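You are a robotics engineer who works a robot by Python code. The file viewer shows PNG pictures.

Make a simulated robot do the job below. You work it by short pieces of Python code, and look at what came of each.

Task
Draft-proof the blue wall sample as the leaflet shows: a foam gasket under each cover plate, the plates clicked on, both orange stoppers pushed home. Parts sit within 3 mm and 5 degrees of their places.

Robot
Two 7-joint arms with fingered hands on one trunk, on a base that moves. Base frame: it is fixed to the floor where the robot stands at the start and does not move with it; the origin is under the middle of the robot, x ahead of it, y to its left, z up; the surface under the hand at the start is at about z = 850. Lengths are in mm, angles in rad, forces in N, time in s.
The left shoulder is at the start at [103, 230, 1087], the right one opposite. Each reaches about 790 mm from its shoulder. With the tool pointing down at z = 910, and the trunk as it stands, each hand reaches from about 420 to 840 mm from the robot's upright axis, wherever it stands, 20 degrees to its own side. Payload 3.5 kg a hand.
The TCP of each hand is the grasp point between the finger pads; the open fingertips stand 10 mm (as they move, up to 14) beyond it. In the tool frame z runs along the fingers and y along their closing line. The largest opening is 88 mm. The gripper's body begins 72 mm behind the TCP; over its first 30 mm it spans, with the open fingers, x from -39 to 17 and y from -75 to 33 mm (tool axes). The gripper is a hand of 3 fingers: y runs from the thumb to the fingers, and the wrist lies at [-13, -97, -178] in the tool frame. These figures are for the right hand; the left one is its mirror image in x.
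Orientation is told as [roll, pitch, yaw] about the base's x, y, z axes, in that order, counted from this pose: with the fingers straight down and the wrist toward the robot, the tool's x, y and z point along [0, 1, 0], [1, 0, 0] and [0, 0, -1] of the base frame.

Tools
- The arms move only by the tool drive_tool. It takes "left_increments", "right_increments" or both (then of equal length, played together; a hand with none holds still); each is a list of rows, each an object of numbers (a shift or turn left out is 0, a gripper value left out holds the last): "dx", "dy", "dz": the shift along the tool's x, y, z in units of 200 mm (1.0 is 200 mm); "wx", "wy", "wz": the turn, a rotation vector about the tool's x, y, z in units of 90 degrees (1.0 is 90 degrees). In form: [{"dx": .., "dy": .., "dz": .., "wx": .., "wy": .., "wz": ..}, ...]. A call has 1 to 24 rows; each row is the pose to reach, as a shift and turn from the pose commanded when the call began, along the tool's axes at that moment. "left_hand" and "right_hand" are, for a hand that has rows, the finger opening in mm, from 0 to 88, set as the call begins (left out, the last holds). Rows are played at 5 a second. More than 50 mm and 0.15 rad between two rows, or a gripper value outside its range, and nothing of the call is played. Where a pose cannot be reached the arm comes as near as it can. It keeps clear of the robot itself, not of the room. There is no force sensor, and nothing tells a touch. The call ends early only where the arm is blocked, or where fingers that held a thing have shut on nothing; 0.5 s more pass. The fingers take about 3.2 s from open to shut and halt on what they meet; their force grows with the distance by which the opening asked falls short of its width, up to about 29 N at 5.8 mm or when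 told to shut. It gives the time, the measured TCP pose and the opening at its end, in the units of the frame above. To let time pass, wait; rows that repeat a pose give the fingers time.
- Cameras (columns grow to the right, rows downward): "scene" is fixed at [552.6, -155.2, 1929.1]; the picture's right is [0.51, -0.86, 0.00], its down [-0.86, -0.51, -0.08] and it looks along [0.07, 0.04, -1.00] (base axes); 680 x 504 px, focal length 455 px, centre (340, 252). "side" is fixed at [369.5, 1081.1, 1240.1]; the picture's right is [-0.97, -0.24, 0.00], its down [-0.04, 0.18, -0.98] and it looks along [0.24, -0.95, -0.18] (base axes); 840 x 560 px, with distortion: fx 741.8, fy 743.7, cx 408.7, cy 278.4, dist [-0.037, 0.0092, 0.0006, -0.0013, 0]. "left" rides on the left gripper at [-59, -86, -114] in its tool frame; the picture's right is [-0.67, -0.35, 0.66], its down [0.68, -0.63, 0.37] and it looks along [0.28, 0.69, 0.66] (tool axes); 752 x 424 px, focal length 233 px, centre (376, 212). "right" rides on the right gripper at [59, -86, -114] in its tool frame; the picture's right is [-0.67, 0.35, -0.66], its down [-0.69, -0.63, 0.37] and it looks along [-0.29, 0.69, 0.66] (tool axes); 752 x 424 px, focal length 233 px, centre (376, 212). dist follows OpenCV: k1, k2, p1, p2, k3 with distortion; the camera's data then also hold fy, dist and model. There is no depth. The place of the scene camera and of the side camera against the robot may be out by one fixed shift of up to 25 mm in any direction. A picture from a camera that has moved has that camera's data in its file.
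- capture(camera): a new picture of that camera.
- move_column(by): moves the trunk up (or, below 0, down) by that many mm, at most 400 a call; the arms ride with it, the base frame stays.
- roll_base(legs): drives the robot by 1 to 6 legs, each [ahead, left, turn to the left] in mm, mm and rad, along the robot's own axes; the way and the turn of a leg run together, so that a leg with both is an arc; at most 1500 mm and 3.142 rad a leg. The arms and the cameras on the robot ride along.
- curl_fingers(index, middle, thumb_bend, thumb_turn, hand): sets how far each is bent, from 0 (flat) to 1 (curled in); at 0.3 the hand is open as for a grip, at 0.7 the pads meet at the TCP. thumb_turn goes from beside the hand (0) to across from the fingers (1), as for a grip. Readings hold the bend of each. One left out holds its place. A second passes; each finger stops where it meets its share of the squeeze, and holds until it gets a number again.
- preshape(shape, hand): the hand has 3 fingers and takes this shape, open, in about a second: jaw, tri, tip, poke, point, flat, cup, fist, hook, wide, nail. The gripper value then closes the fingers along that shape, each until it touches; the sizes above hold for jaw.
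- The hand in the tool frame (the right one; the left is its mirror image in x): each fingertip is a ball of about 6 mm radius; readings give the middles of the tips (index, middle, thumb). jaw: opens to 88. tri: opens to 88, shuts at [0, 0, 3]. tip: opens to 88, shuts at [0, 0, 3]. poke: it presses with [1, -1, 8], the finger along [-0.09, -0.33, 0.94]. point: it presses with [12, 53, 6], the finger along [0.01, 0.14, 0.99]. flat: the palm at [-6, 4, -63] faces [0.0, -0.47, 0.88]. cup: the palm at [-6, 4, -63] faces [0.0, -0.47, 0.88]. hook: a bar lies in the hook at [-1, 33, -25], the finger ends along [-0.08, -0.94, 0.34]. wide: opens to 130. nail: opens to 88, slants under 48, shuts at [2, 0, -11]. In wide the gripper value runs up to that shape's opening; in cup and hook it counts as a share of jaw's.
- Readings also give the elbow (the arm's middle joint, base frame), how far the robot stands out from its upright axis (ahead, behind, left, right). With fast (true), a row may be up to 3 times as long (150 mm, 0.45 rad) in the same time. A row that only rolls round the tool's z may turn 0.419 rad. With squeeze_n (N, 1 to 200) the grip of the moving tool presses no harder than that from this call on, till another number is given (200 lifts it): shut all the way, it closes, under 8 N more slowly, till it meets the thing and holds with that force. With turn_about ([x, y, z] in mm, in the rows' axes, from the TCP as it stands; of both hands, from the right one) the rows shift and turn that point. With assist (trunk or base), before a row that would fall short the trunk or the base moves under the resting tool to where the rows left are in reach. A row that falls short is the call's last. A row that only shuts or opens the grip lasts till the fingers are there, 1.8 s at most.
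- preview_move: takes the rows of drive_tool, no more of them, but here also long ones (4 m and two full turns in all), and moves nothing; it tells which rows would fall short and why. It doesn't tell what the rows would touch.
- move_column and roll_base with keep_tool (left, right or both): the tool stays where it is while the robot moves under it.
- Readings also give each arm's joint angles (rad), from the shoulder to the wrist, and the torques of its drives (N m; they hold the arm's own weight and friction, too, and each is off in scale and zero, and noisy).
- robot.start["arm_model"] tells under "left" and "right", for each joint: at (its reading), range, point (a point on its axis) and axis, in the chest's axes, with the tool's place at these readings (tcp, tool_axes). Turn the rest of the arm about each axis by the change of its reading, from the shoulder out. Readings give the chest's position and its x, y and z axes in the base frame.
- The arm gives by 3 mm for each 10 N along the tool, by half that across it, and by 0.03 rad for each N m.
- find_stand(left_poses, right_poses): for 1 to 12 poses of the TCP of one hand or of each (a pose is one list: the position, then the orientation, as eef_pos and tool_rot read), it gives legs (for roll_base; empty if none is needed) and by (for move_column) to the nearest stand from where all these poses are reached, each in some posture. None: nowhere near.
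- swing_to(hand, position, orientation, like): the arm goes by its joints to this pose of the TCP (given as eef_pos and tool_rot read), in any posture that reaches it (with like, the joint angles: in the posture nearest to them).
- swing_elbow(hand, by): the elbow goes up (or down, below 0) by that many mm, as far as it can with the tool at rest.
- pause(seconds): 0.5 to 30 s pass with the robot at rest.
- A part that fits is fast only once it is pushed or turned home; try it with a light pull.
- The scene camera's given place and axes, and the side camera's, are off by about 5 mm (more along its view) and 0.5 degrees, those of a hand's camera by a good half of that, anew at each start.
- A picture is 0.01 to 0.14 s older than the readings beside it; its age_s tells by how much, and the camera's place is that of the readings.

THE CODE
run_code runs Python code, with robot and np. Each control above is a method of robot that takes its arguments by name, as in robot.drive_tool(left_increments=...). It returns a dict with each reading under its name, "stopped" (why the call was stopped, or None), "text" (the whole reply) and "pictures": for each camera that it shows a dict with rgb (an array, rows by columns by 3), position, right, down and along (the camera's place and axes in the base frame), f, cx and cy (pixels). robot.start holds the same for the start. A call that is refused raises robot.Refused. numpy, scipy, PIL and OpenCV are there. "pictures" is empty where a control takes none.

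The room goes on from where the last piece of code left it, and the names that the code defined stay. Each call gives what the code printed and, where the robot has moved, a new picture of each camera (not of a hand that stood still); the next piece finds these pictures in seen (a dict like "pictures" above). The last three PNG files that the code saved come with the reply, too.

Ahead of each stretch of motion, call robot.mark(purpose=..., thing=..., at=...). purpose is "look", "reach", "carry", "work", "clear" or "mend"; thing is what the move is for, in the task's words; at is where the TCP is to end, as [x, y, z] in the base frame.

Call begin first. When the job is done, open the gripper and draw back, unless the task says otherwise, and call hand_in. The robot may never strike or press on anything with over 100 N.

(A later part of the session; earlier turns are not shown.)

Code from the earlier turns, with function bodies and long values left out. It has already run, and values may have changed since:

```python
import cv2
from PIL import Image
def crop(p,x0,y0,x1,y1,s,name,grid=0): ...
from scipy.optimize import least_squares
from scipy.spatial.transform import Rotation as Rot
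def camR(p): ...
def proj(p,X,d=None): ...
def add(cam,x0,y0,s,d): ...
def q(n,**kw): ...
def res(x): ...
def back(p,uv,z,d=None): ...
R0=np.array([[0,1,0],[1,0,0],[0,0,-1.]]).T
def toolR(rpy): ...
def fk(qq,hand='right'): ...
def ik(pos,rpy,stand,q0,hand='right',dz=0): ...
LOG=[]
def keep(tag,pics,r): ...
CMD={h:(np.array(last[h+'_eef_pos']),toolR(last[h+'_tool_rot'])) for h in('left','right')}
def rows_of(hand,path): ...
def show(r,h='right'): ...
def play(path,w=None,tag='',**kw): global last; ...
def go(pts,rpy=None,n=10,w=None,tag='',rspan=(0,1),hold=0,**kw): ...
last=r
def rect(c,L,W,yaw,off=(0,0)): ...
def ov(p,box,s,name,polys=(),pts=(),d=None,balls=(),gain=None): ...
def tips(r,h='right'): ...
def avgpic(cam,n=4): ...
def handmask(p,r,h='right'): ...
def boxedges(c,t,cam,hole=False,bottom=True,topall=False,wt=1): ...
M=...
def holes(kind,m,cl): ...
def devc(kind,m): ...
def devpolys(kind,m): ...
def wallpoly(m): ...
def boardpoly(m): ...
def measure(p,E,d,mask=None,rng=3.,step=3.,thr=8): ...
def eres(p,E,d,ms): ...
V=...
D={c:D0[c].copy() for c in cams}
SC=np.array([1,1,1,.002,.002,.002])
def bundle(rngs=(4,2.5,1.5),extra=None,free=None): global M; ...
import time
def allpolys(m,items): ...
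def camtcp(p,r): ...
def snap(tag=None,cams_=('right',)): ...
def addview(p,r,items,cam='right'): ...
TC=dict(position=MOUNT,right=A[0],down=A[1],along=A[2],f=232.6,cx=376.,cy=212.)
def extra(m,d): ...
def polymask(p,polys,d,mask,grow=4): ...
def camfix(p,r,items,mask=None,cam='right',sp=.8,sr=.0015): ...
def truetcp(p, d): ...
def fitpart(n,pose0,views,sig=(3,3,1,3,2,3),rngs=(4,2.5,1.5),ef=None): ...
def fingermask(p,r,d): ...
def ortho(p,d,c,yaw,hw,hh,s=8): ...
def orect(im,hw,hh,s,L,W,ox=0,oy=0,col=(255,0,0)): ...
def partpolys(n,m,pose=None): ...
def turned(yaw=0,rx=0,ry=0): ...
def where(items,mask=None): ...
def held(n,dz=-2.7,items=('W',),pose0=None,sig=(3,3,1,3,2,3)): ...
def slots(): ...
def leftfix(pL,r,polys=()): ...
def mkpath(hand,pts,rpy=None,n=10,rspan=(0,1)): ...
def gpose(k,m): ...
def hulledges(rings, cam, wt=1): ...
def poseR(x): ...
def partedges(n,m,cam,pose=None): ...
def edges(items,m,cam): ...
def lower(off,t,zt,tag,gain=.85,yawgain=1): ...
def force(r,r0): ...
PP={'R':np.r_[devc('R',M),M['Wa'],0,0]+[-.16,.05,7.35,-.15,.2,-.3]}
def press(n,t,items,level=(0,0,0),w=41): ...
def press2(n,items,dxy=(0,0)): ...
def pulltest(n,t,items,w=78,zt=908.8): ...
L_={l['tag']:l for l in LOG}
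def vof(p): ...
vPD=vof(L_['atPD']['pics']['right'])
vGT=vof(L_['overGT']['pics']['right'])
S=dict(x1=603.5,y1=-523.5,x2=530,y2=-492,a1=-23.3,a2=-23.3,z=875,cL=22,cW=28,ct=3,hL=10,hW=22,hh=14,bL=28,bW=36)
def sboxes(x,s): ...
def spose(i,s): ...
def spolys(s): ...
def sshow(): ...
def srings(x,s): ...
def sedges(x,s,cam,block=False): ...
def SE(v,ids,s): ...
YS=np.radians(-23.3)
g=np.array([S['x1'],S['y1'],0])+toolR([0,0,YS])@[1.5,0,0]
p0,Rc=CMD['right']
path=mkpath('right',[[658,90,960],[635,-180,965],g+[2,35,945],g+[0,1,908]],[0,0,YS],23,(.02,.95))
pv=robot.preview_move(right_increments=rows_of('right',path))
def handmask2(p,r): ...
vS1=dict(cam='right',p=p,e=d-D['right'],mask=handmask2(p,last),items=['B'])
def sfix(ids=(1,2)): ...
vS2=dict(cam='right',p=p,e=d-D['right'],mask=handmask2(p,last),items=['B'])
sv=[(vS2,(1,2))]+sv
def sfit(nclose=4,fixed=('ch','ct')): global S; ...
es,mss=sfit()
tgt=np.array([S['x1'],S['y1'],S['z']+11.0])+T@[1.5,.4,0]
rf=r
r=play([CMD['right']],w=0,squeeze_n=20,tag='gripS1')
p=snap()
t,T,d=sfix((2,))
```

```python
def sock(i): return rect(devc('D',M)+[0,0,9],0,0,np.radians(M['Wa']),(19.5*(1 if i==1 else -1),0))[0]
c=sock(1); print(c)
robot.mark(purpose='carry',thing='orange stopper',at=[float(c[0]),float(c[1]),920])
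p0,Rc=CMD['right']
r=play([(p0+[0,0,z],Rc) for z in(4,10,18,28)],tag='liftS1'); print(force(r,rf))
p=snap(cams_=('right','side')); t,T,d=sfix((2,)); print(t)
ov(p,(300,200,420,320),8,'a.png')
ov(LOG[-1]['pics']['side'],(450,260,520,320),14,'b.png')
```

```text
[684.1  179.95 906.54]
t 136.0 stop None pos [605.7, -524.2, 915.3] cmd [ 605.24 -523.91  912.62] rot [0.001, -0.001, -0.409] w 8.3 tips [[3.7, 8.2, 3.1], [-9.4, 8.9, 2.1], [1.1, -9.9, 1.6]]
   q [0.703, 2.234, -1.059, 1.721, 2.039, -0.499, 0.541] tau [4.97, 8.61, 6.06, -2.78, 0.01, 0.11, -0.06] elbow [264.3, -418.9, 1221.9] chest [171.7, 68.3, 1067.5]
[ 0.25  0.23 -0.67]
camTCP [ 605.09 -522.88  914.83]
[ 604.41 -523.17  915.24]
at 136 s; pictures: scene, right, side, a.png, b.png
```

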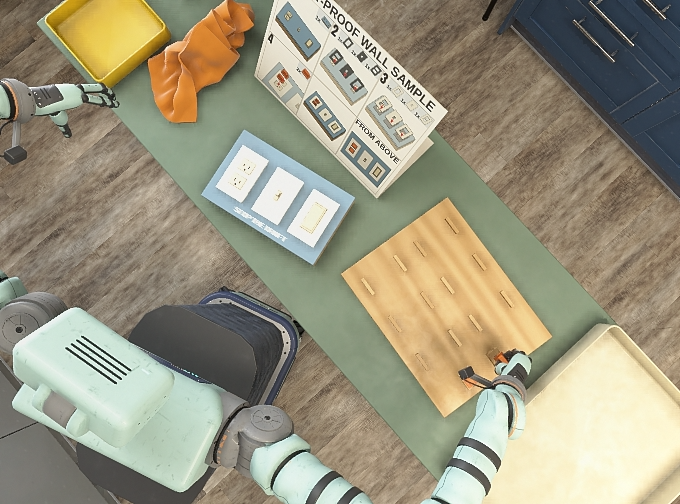

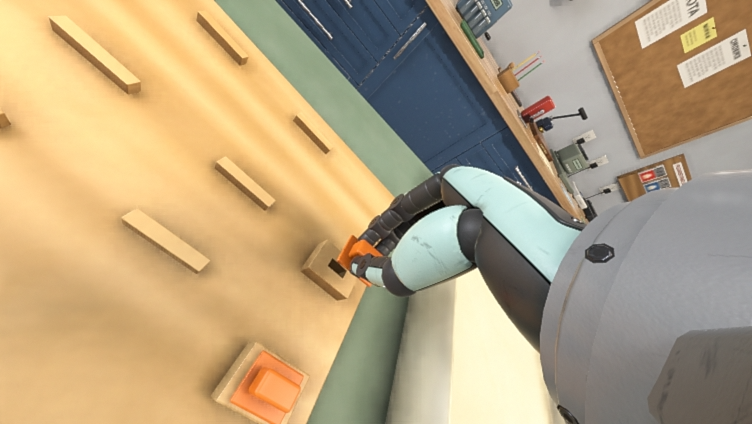

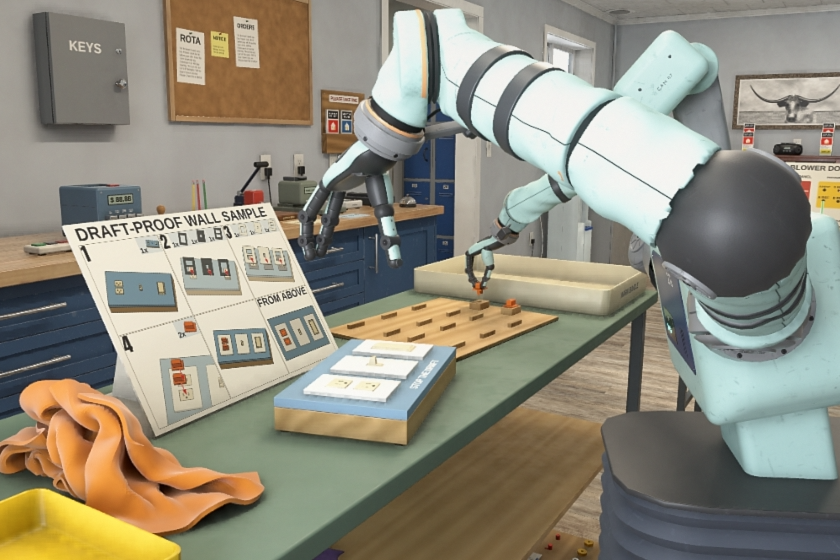

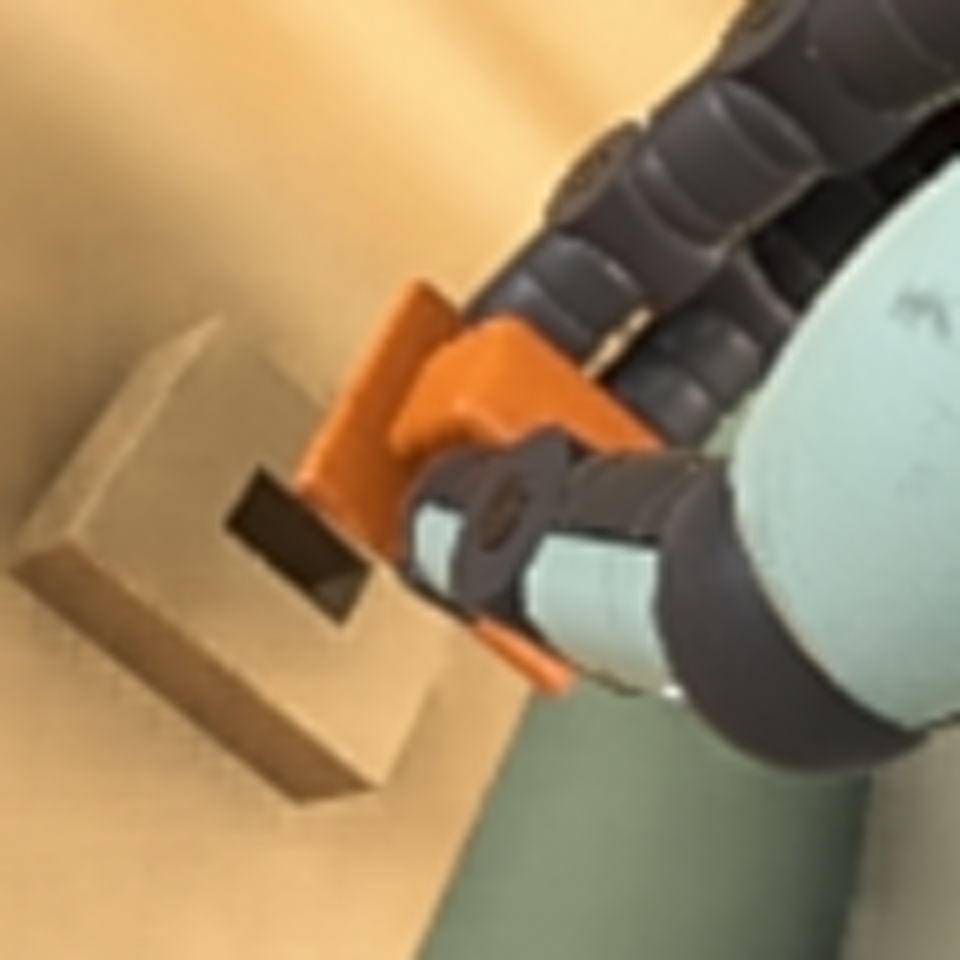

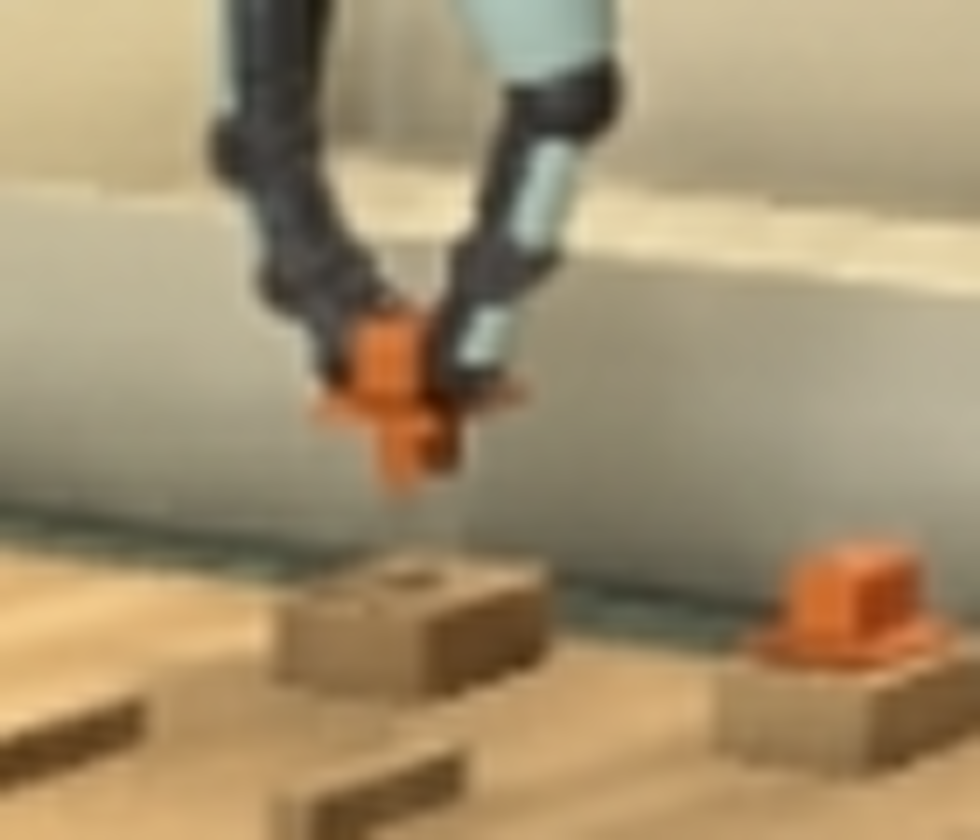

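```python
S['bl']=12.
def blades(x,s=None):
    s=s or S; R=poseR(x); return [[rect([0,0,z],6.4,1.5,0,(0,o))@R.T+x[:3] for z in(-s['ct'],-s['ct']-s['bl'])] for o in(6.35,-6.35)]
def thumbmask(p,poly,grow=1):
    m=np.zeros(p['rgb'].shape[:2],np.uint8); u=np.round(np.array(poly)/8+[299.5,199.5]).astype(np.int32); cv2.fillPoly(m,[u],1)
    return cv2.dilate(m,np.ones((2*grow+1,)*2,np.uint8))
TH=[(392,560),(400,490),(425,450),(510,435),(560,415),(590,445),(730,450),(900,300),(900,760),(730,760),(620,700),(575,672),(520,625),(470,612)]
FI=[(455,310),(640,100),(900,100),(900,300),(700,450),(520,320)]
def sE(x,cam):
    cap,h,b=srings(x,S); return hulledges(cap,cam)+hulledges(h,cam,.8)
def smeas(p,d,x,th,fi,rng):
    E=sE(x,p['position']); cap,h,b=srings(x,S); z=lambda e:(e[0],e[1],0)
    m1=measure(p,E[:4]+[z(e) for e in E[4:]],d,polymask(p,[np.vstack(h)],d,th|fi,1),rng,step=1,thr=5)
    m2=measure(p,[z(e) for e in E[:4]]+E[4:],d,th,rng,step=1,thr=5); return np.r_[m1,m2]
def sfitpose(p,d,x0,th,fi,sig=(1.5,1.5,.7,4,6,8),rngs=(2.5,1.5,1.2)):
    x=np.array(x0,float)
    for rng in rngs:
        ms=smeas(p,d,x,th,fi,rng); s_=least_squares(lambda y:np.r_[eres(p,sE(y,p['position']),d,ms),(y-x0)/sig],x,loss='cauchy'); x=s_.x
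    return x,np.sqrt(np.diag(np.linalg.inv(s_.jac.T@s_.jac))),ms
def sdraw(x):
    cap,h,b=srings(x,S); bl=blades(x); return [cap[1],h[0],cap[2],h[2]]+[np.array([a[0][0],a[0][1],a[1][1],a[1][0]]) for a in bl]
th=thumbmask(p,TH); fi=thumbmask(p,FI)
x0=np.r_[t+T@[-1.6,-1.5,10.4],-23.3,0,6]
x,sd,ms=sfitpose(p,d,x0,th,fi); print(x,sd,T.T@(x[:3]-t))
ov(p,(325,220,395,300),12,'a.png',sdraw(x)[:4],ms[:,2:4],d)
ov(LOG[-1]['pics']['side'],(462,272,502,312),22,'b.png',sdraw(x),d=D['side'])
```

```text
[ 602.87 -525.79  905.92  -21.46   -3.13    2.66] [0.35 0.43 0.69 0.88 1.4  1.35] [-3.01 -0.38  9.33]
at 136 s; pictures: a.png, b.png
```

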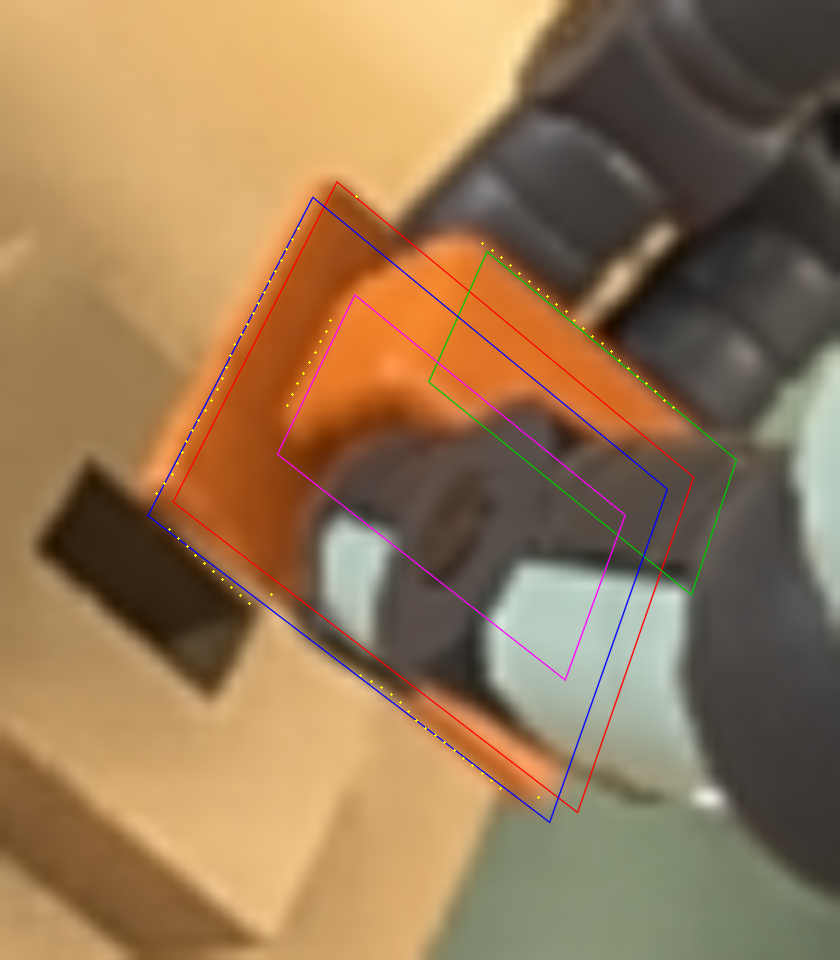

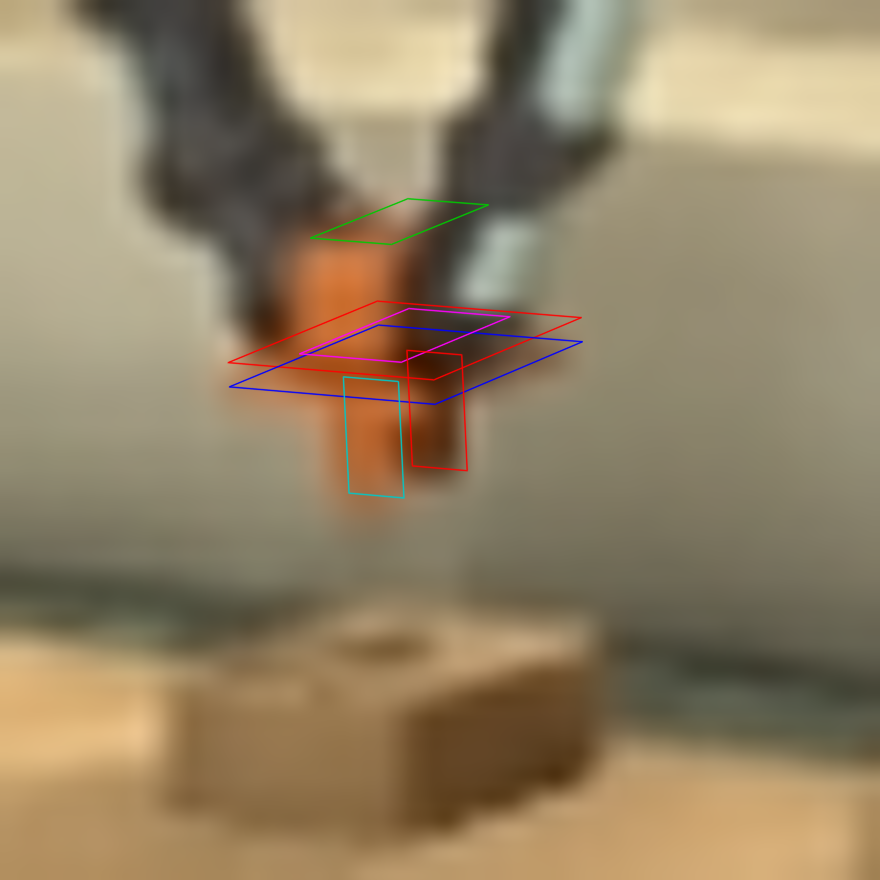

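```python
Rw=Rot.from_euler('y',-3,degrees=True).as_matrix()@toolR([0,0,np.radians(M['Wa']-.7)])
p0=CMD['right'][0]; tg=c+[0,0,21]-Rw@[-2,-.4,10.2]+[0,.5,-1.5]
path=mkpath('right',[p0+[5,40,35],[650,-130,972],tg+[-3,-45,28],tg],Rw,22,(.05,.9))
pv=robot.preview_move(right_increments=rows_of('right',path)); assert 'every row' in pv['text'],pv['text']
r=play(path,tag='hoverS1')
p=snap(cams_=('right','left','side')); pics=LOG[-1]['pics']
hm=handmask2(p,last); hm=polymask(p,[np.vstack(srings(np.r_[c+[0,0,21],0,0,0],S)[0])],D['right'],hm,5)
t,T,d=where(['W','pD','pT'],hm)
x0=np.r_[t+T@[-2,-.4,10.2],-1,0,0]
x,sd,ms=sfitpose(p,d,x0,th,fi); print(x-np.r_[c,M['Wa'],0,0],sd,T.T@(x[:3]-t))
ov(p,(290,215,400,325),9,'a.png',sdraw(x)[:4]+slots(),ms[:,2:4],d)
def sviews(x,name='b.png'):
    pics=LOG[-1]['pics']; ims=[]
    for pp,dd in((pics['side'],D['side']),(pics['left'],D['left'])):
        u=proj(pp,x[:3]-[0,0,6],dd)[0].astype(int); bx=(u[0]-22,u[1]-20,u[0]+30,u[1]+22)
        ims.append(np.hstack([ov(pp,bx,14,None),ov(pp,bx,14,None,sdraw(x)+slots(),d=dd)]))
    Image.fromarray(np.vstack(ims)).save(name)
sviews(x)
```

```text
t 141.4 stop None pos [683.9, 185.2, 937.9] cmd [684.02 182.44 936.25] rot [-0.001, -0.053, -0.03] w 8.3 tips [[3.7, 8.2, 3.1], [-9.9, 9.3, 1.9], [-1.2, -10.0, 2.2]]
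   q [1.77, 0.394, -1.129, 1.546, 1.567, -2.131, 2.258] tau [17.52, 2.34, 8.62, -0.09, -0.66, -0.12, -0.01] elbow [552.9, -110.7, 1071.2] chest [172.3, 70.6, 1067.9]
camTCP [683.6  183.86 939.27]
true tcp [683.57 184.51 936.84] cmd [684.02 182.44 936.25] rpy [-0.47 -2.78 -2.27]
[ 0.39  0.58 19.77  1.15 -1.62  2.28] [0.42 0.27 0.54 1.02 1.47 1.29] [-3.85  0.57 10.6 ]
at 141 s; pictures: scene, right, side, a.png, b.png
```

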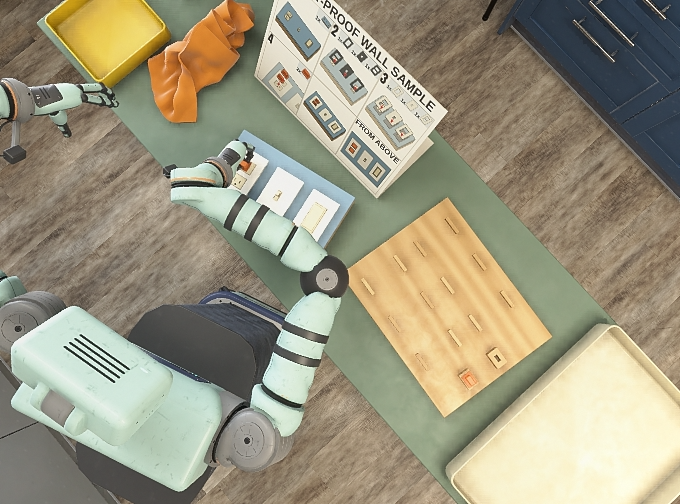

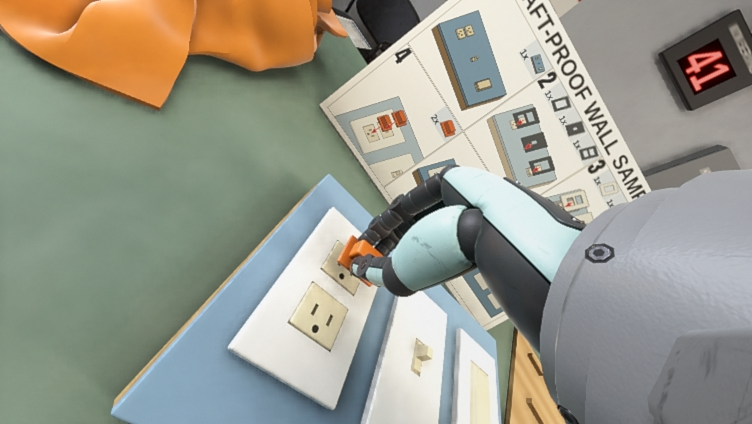

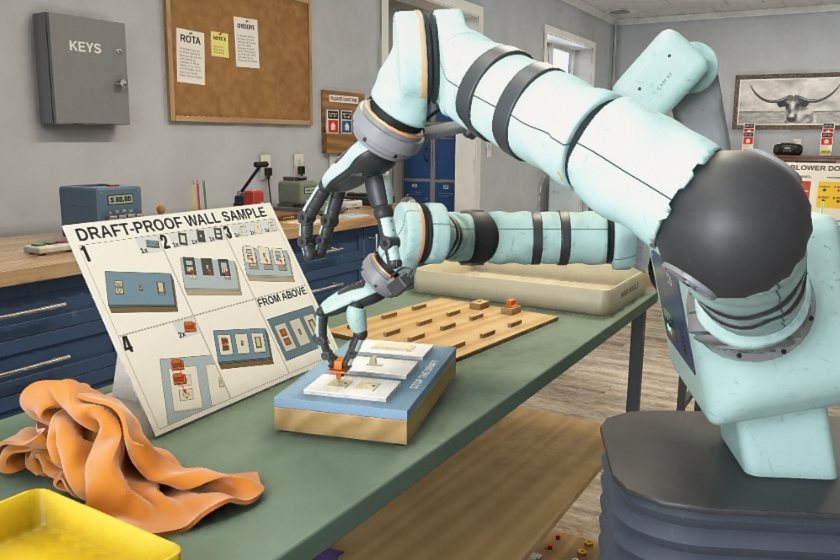

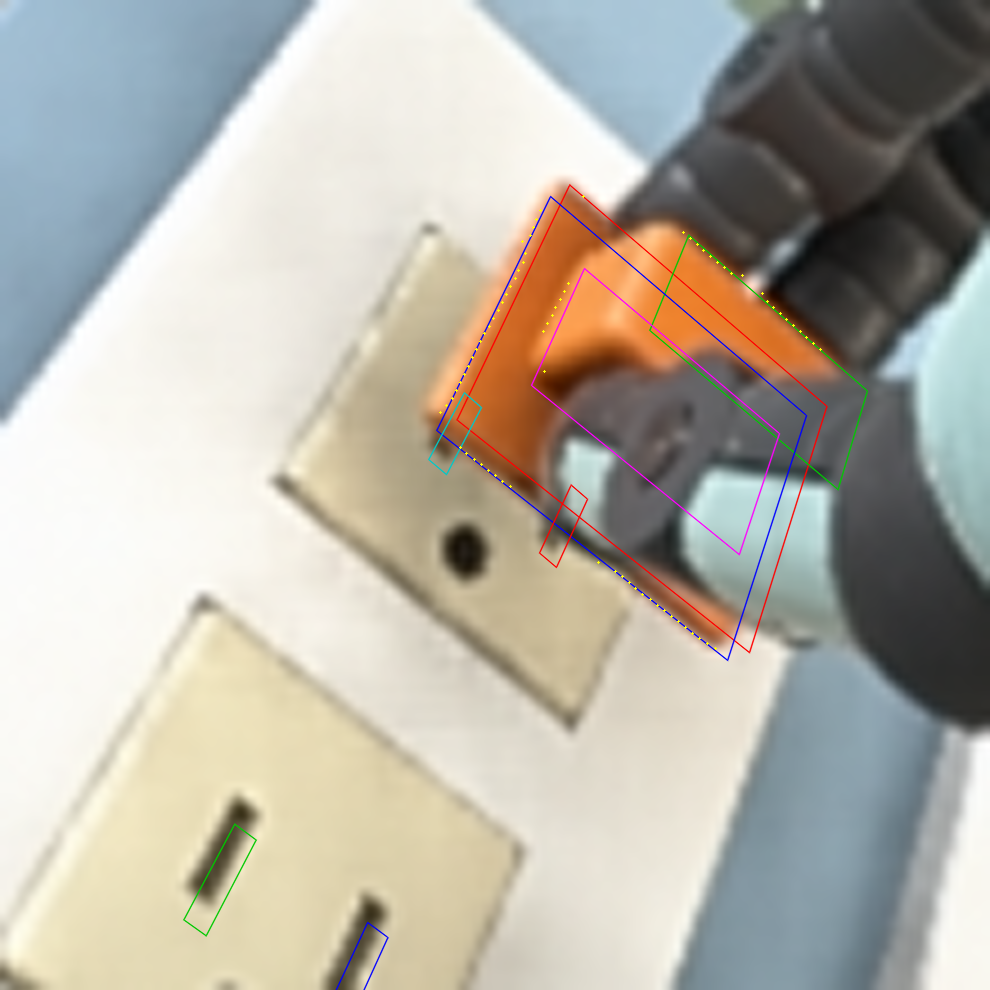

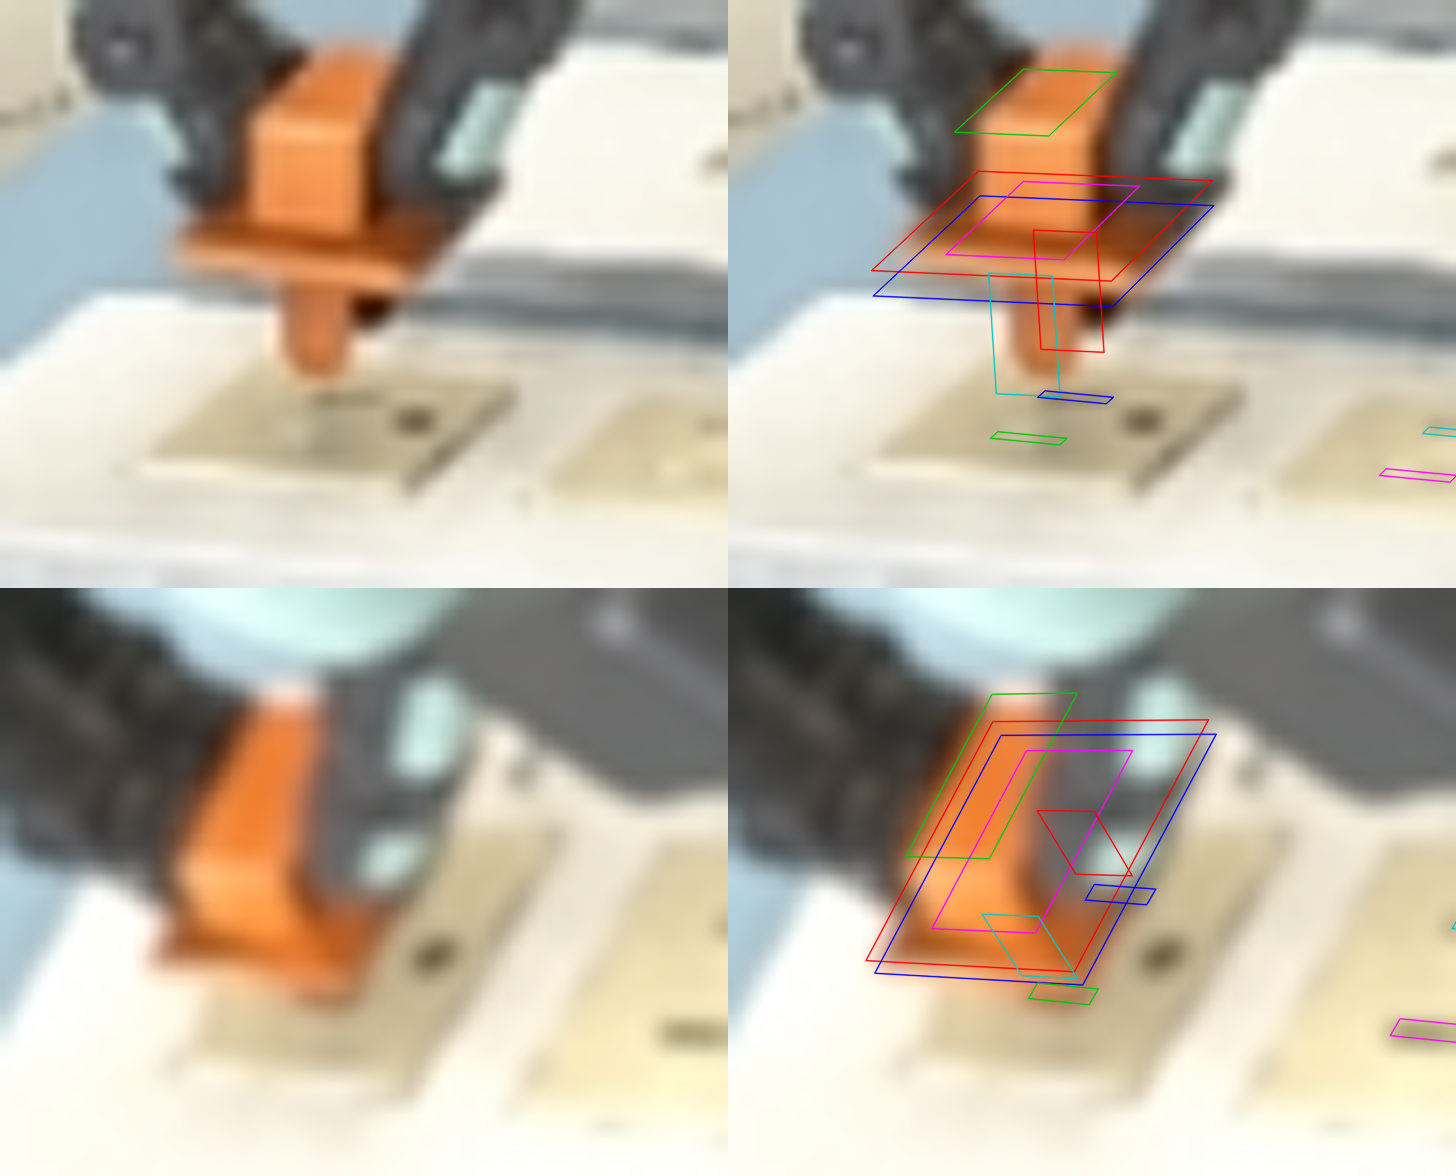

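```python
def blob(p,d,Xw,hx,hy,it=4):
    # dark-spot centre, found in a top-down resample around the predicted place; returns pixel and plane offset
    a=np.radians(M['Wa']); c=np.array(Xw,float)
    for _ in range(it):
        im=ortho(p,d,c,a,hy,hx,8).astype(float).mean(2); bg=np.percentile(im,70); w=np.clip(bg-im-.25*(bg-im.min()),0,None)
        ii,jj=np.indices(w.shape); ox=hx-((w*ii).sum()/w.sum()+.5)/8; oy=hy-((w*jj).sum()/w.sum()+.5)/8
        c=rect(c,0,0,a,(ox,oy))[0]
    return proj(p,c,d)[0],c-Xw
GH=-9.0
def feat(i,k):
    o={'l':(0,6.35),'r':(0,-6.35),'g':(GH,0)}[k]; return rect(sock(i),0,0,np.radians(M['Wa']),o)[0]
for tag in('relGD','hoverGD'):
    v=vof(L_[tag]['pics']['right'])
    print(tag,[blob(v['p'],D['right']+v['e'],feat(2,k),*((5.5,3) if k!='g' else (3.6,3.6)))[1][:2] for k in'lrg'])
for v in(V[0],V[5],V[7]): print(v['cam'],[blob(v['p'],D[v['cam']]+v['e'],feat(i,k),*((5.5,3.3) if k!='g' else (3.6,3.6)))[1][:2] for i in(1,2) for k in'lrg'])
def wallfix(p,r,feats,items,mask,cam='right',sp=.8,sr=.002):
    e=np.zeros(6); E=edges(items,M,p['position']); Xf=np.array([feat(*f) for f in feats]); pr=np.array([sp]*3+[sr]*3)
    for st in range(3):
        U=np.array([blob(p,D[cam]+e,feat(*f),*((5.5,3) if f[1]!='g' else (3.6,3.6)))[0] for f in feats])
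        ms=measure(p,E,D[cam]+e,mask,1.5)
        e=least_squares(lambda x:np.r_[((proj(p,Xf,D[cam]+x*SC)-U)/.15).ravel(),np.arcsinh(eres(p,E,D[cam]+x*SC,ms))*(.5 if st else 0),x*SC/pr],e/SC).x*SC
    print('fix',e[:3],np.degrees(e[3:]),'res',(proj(p,Xf,D[cam]+e)-U).ravel()); return D[cam]+e,ms
d,msw=wallfix(p,last,[(2,'l'),(2,'r'),(2,'g'),(1,'g')],['W2','pD','pT'],hm); t,T=truetcp(p,d); print(t,Rot.from_matrix(T@R0.T).as_euler('xyz',degrees=True))
ov(p,(100,165,460,424),4,'a.png',[wallpoly(M)]+partpolys('PD',M,PP['D'])+partpolys('PT',M,PP['T'])+slots(),msw[:,2:4],d)
pics['right']=p=avgpic('right',8); pics['side']=avgpic('side',8)
ov(p,(330,228,390,293),16,'b.png'); ov(pics['side'],(320,350,360,395),24,'c.png')
```

```text
relGD [array([ 0.14, -0.04]), array([ 0.1 , -0.09]), array([-0.02, -0.02])]
hoverGD [array([0.29, 0.05]), array([ 0.48, -0.22]), array([-0.03,  0.03])]
scene [array([-0.15,  0.11]), array([-0.57, -0.01]), array([-0.38, -0.11]), array([0.53, 0.01]), array([-0.28, -0.01]), array([ 0.3 , -0.43])]
left [array([-0.52, -0.55]), array([-0.87, -0.51]), array([-0.69, -0.43]), array([-0.53, -0.52]), array([-0.47, -0.63]), array([-0.83, -0.62])]
left [array([-1.36, -0.92]), array([-0.88, -1.11]), array([-1.36, -0.8 ]), array([-0.77, -0.92]), array([-1.46, -1.08]), array([-0.99, -0.98])]
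fix [-1.22  1.32 -1.62] [ 0.02  0.07 -0.19] res [ 0.14  0.05  0.04  0.2   0.13 -0.04  0.13  0.15]
[681.08 184.49 938.69] [ 0.13 -3.   -1.84]
at 141 s; pictures: a.png, b.png, c.png
```

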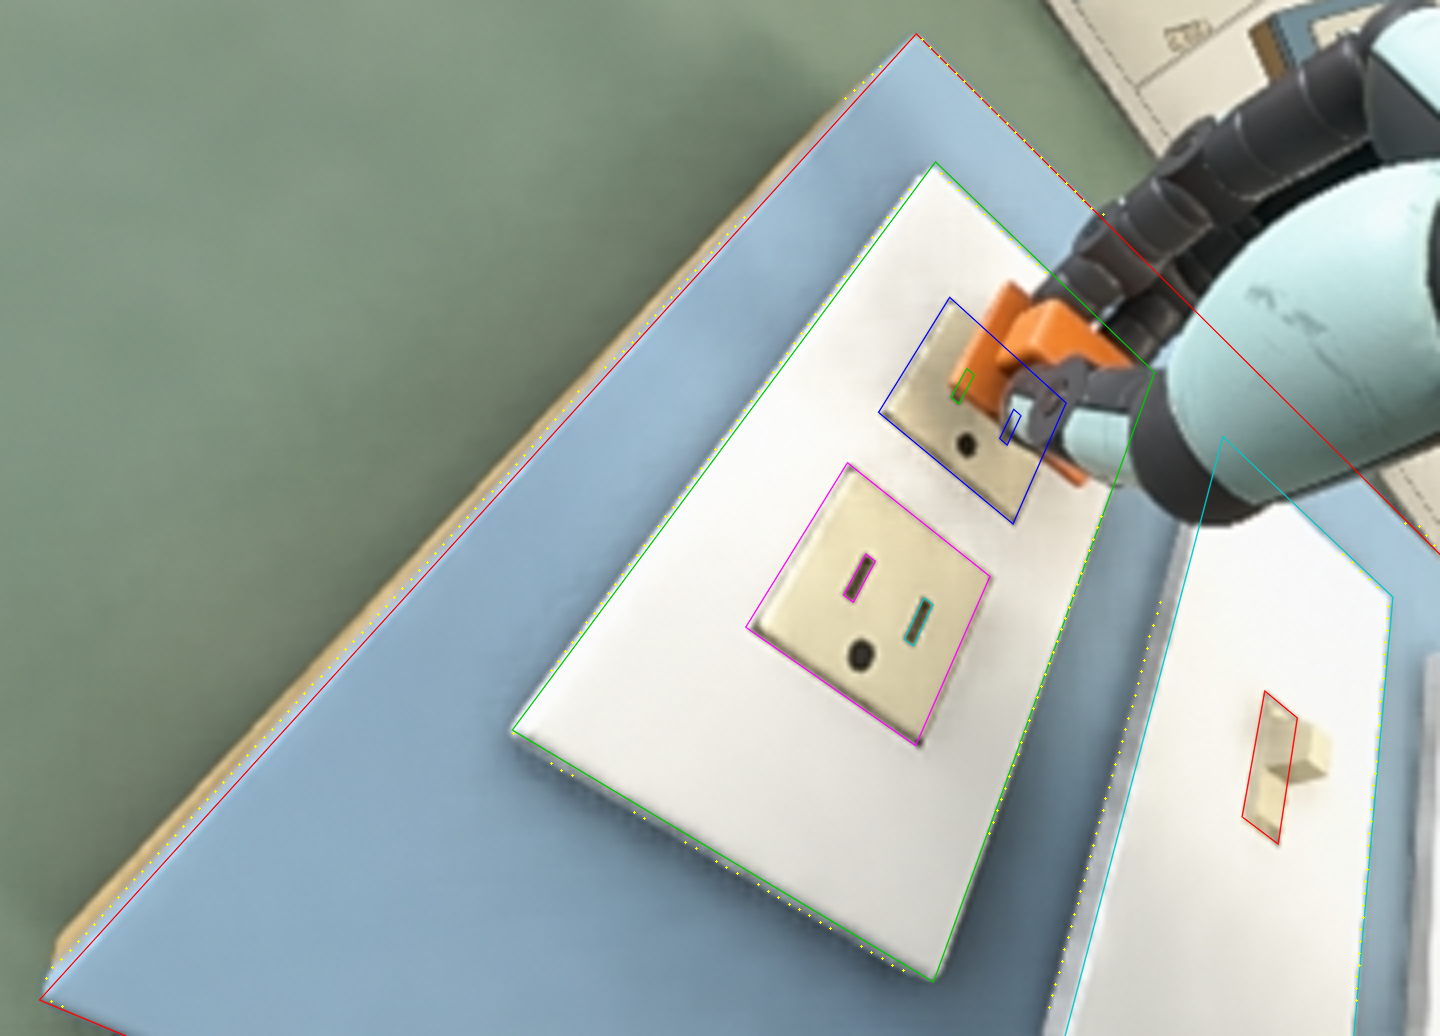

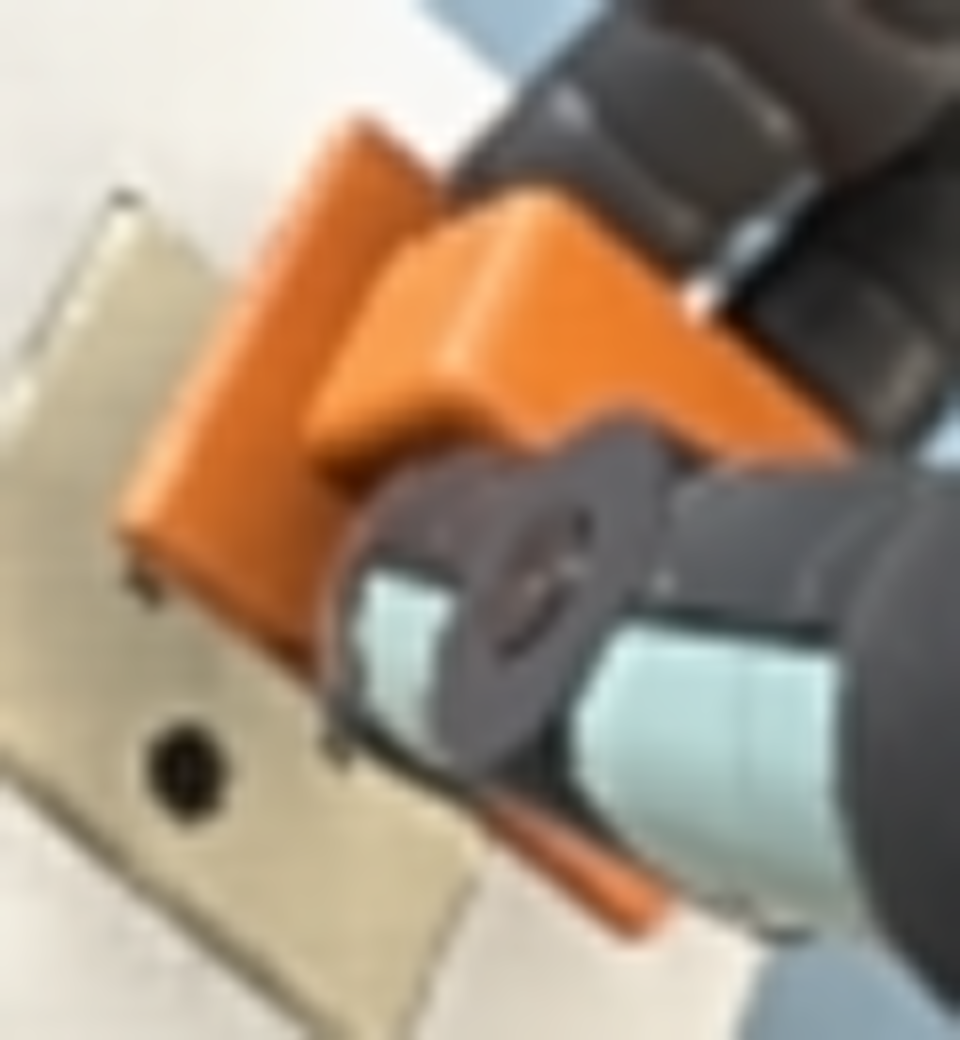

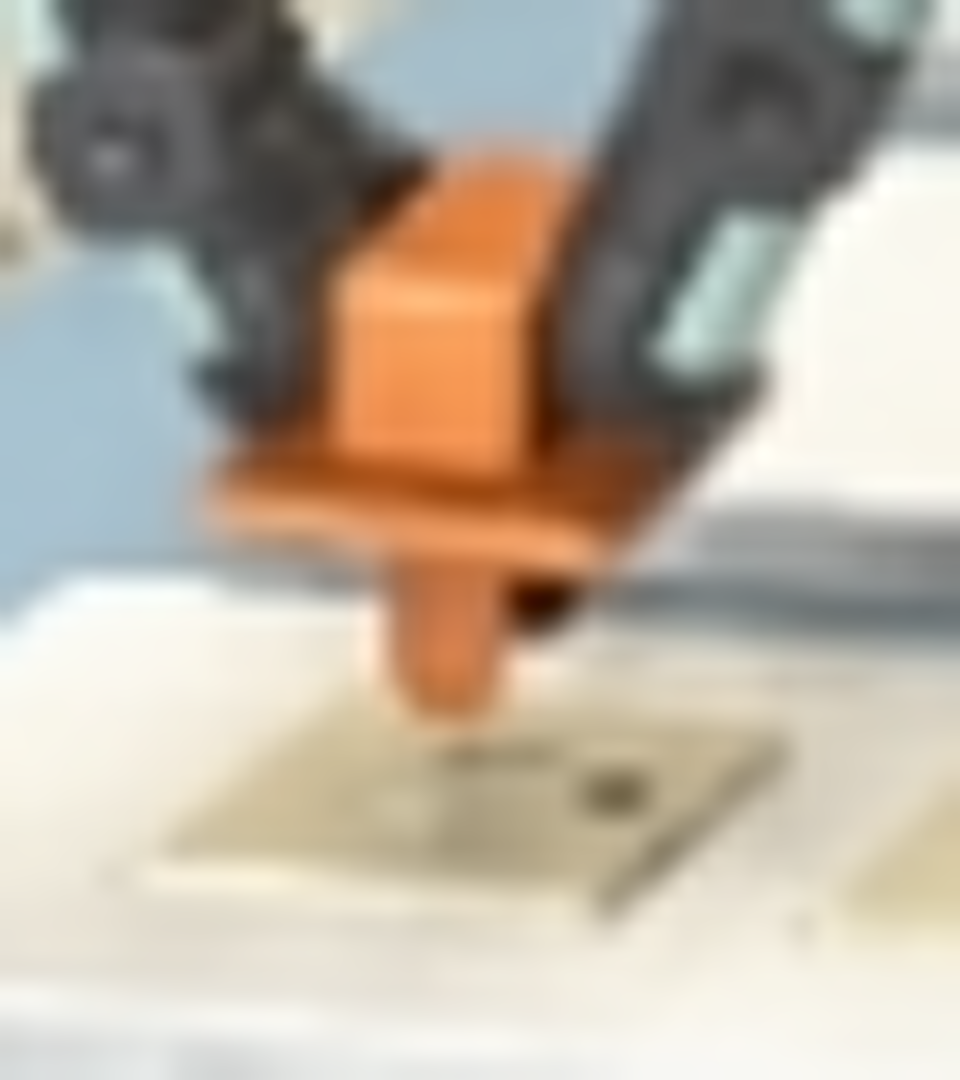

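```python
from scipy.ndimage import gaussian_filter
def faces(x,cam,s=None):
    s=s or S; R=poseR(x); f=lambda z,L,W,o=(0,0): rect([0,0,z],L,W,0,o)@R.T+x[:3]; F=[]
    def body(rings,name):
        cen=np.vstack(rings).mean(0); out=[(name+'t',rings[0])]
        for k in range(len(rings)-1):
            for i in range(4): out.append((name+'%d%d'%(k,i),np.array([rings[k][i],rings[k][(i+1)%4],rings[k+1][(i+1)%4],rings[k+1][i]])))
        for nm,q_ in out:
            n=np.cross(q_[2]-q_[0],q_[3]-q_[1]); n*=np.sign(n@(q_.mean(0)-cen)); F.append((nm,q_,n@(cam-q_[0])>0))
    for o,nm in((-6.35,'r'),(6.35,'l')): body([f(-s['ct'],6.4,1.5,(0,o)),f(-s['ct']-s['bl']+2,6.4,1.5,(0,o)),f(-s['ct']-s['bl'],4,.6,(0,o))],nm)
    body([f(0,s['cL'],s['cW']),f(-s['ct'],s['cL'],s['cW'])],'c')
    body([f(s['hh'],s['hL']-1.2,s['hW']-1.2),f(s['hh']-.6,s['hL'],s['hW']),f(0,s['hL'],s['hW'])],'h')
    return F
def cover(u,box,k=3):
    x0,y0,x1,y1=box; xs=x0+(np.arange((x1-x0)*k)+.5)/k; ys=y0+(np.arange((y1-y0)*k)+.5)/k; Xg,Yg=np.meshgrid(xs,ys); c=u.mean(0); a=np.ones_like(Xg)
    for i in range(len(u)):
        e=u[(i+1)%len(u)]-u[i]; n=np.array([-e[1],e[0]])/(np.linalg.norm(e)+1e-9); n*=np.sign(n@(c-u[i])+1e-12)
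        a=np.minimum(a,np.clip(((Xg-u[i,0])*n[0]+(Yg-u[i,1])*n[1])*k+.5,0,1))
    return a
def rc(view,x,s=None,out=False):
    p,d,box,wm,bgs,sg=view; k=3; Ls={}
    for nm,q_,vis in faces(x,p['position'],s):
        if not vis: continue
        a=cover(proj(p,q_,d),box); grp=nm[0]; key=grp if grp in'lr' else ('ht' if nm[:2]=='h0' else nm)
        for kk in Ls:
            if kk[0]!=grp: Ls[kk]=np.clip(Ls[kk]-a,0,1)
        Ls[key]=Ls.get(key,0)+a
    dn=lambda a: gaussian_filter(a,sg*k).reshape(a.shape[0]//k,k,a.shape[1]//k,k).mean((1,3))
    fg=[dn(a) for a in Ls.values()]; al=np.clip(sum(fg),0,1); im=p['rgb'][box[1]:box[3],box[0]:box[2]].astype(float)
    yy,xx=np.indices(al.shape)/20.; res=[]; syn=np.zeros_like(im)
    for ch in range(3):
        B=[a for a in fg]+[(1-al)*(b[...,ch] if b.ndim==3 else b) for b in bgs]; nb=len(B)
        for a in list(B):
            s_=a.sum()+1e-9; B+=[a*(xx-(a*xx).sum()/s_),a*(yy-(a*yy).sum()/s_)]
        Bm=np.array([b.ravel() for b in B]).T; w=wm.ravel(); lam=np.r_[[.1]*len(fg),[1e-4]*(nb-len(fg)),[1.5]*(2*nb)]; pr=np.r_[[(215,110,45)[ch]]*len(fg),np.zeros(3*nb-len(fg))]
        co=np.linalg.solve((Bm*w[:,None]).T@Bm+np.diag(lam),Bm.T@(w*im[...,ch].ravel())+lam*pr); syn[...,ch]=(Bm@co).reshape(al.shape)
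    if out: return syn,im
    return ((syn-im)[wm>0]/12).ravel()
def rview(p,d,th,fi,i,box=(330,228,390,293)):
    dn=lambda a: a.reshape(a.shape[0]//3,3,a.shape[1]//3,3).mean((1,3)); sl=np.s_[box[1]:box[3],box[0]:box[2]]
    so=sum(dn(cover(proj(p,rect(sock(j)-[0,0,1.5],28,33.6,np.radians(M['Wa'])),d),box)) for j in(1,2))
    f=thumbmask(p,[(470,312),(640,100),(900,100),(900,300),(700,470),(520,380)],0)[sl].astype(float)
    im=p['rgb'][sl].astype(float); org=((im[...,0]-im[...,1])>45).astype(np.uint8); near=cv2.dilate(org,cv2.getStructuringElement(cv2.MORPH_ELLIPSE,(7,7)))
    bad=polymask(p,slots(),d,None,1)[sl]&(1-org)
    return (p,d,box,(near*(1-th[sl])*(1-bad)).astype(float),[so*(1-f),(1-so)*(1-f),f],.5)
def sview(p,d,x,bg):
    u=proj(p,x[:3],d)[0].astype(int); box=(u[0]-18,u[1]-17,u[0]+18,u[1]+17); sl=np.s_[box[1]:box[3],box[0]:box[2]]
    im=p['rgb'][sl].astype(float); org=((im[...,0]-im[...,1])>40).astype(np.uint8); near=cv2.dilate(org,cv2.getStructuringElement(cv2.MORPH_ELLIPSE,(7,7)))
    yy=np.indices(org.shape)[0]+box[1]; fing=((((im.max(2)<115)&(im[...,0]-im[...,1]<25))|((im[...,1]-im[...,0]>8)&(im[...,1]>=im[...,2])))&(yy<u[1]+2)).astype(np.uint8)
    fing=cv2.dilate(fing,np.ones((3,3),np.uint8)); near|=polymask(p,[np.vstack(b) for b in blades(x)],d,None,2)[sl]
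    return (p,d,box,(near*(1-fing)).astype(float),[bg['rgb'][sl]/200.],.5)
def sidefix(p):
    e=np.zeros(6)
    for _ in range(2):
        du=np.mean([blob(p,D['side']+e,feat(i,'g'),4,6)[0]-proj(p,feat(i,'g'),D['side']+e)[0] for i in(1,2)],0); e[4]+=du[0]/p['f']; e[3]-=du[1]/p['f']; print('side du',du)
    return D['side']+e
BG=L_['overS1']['pics']['side'] if 'overS1' in L_ else [l for l in LOG if l['tag']=='overS1'][0]['pics']['side']
DS=sidefix(BG)
def rfit(views,x0,sig=(2,2,1,4,6,6),skeys=()):
    x0=np.r_[x0,[S[k] for k in skeys]]; sg=np.r_[sig,[.5]*len(skeys)]
    f=lambda y: np.concatenate([rc(v,y[:6],dict(S,**dict(zip(skeys,y[6:]))))*.5 for v in views]+[(y-x0)/sg])
    x=x0.copy(); hs=np.r_[[.1]*3,[.4]*3,[.1]*len(skeys)]
    for it in range(9):
        r0=f(x); J=np.array([(f(x+h*e)-f(x-h*e))/(2*h) for h,e in zip(hs,np.eye(len(x)))]).T; w=1/np.sqrt(1+r0**2/2)
        dx=np.linalg.lstsq(J*w[:,None],-r0*w,rcond=None)[0]; x=x+dx
        if np.abs(dx/hs).max()<.15: break
    print('it',it,'rms',np.sqrt(np.mean(f(x)**2)).round(2),'sd',np.sqrt(np.diag(np.linalg.inv(J.T@J)))); return x
def rshow(views,x,name='a.png'):
    rows=[]
    for v in views:
        syn,im=rc(v,x,out=True); o=np.hstack([im,syn*v[3][...,None],128+2*(syn-im)*v[3][...,None]]).clip(0,255).astype(np.uint8); rows.append(cv2.resize(o,(1440,int(1440*o.shape[0]/o.shape[1])),interpolation=cv2.INTER_NEAREST))
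    Image.fromarray(np.vstack(rows)).save(name)
def srep(x,i,t=None,T=None):
    ref=np.r_[sock(i),M['Wa'],0,0]; tip=x[:3]+poseR(x)@[0,0,-S['ct']-S['bl']]
    print('cap off',x[:6]-ref,'tip off',tip-ref[:3],'' if t is None else ('in tool',T.T@(x[:3]-t))); return tip-ref[:3]
x0=np.r_[t+T@[-2,0,10.2],-1,0,-2]
vs=[rview(p,d,th,fi,1),sview(pics['side'],DS,x0,BG)]
t0=time.time()
x=rfit(vs[:1],x0); srep(x,1,t,T)
x=rfit(vs,x); srep(x,1,t,T)
x2=rfit(vs,x,skeys=('cL','cW','ct','hL','hW','hh','bl')); srep(x2,1,t,T); print(x2[6:],time.time()-t0)
rshow(vs,x); ov(pics['side'],(320,350,360,395),24,'c.png',sdraw(x)+slots(),d=DS); ov(p,(330,228,390,293),16,'b.png',sdraw(x),d=d)
```

```text
side du [ 0.3  -0.35]
side du [-0.01  0.01]
it 8 rms 0.62 sd [0.15 0.1  0.19 0.2  0.28 0.22]
cap off [-0.02  0.32 18.64  1.73 -1.2   0.  ] tip off [-0.02  0.01  3.65] ('in tool', array([-4.14,  2.42, 13.64]))
it 8 rms 0.64 sd [0.05 0.05 0.06 0.17 0.22 0.18]
cap off [-1.99  1.47 21.36  2.44 -1.5  -0.65] tip off [-1.81  1.08  6.37] ('in tool', array([-3.06,  0.56, 10.82]))
it 6 rms 0.56 sd [0.06 0.07 0.09 0.19 0.28 0.27 0.1  0.13 0.11 0.1  0.17 0.1  0.15]
cap off [-2.39  1.91 21.74  2.03 -1.15 -2.54] tip off [-1.72  1.63  6.76] ('in tool', array([-2.62,  0.16, 10.42]))
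[22.45 29.36  3.25 10.92 21.55 12.25 11.53] 7.7936975955963135
at 141 s; pictures: a.png, c.png, b.png
```

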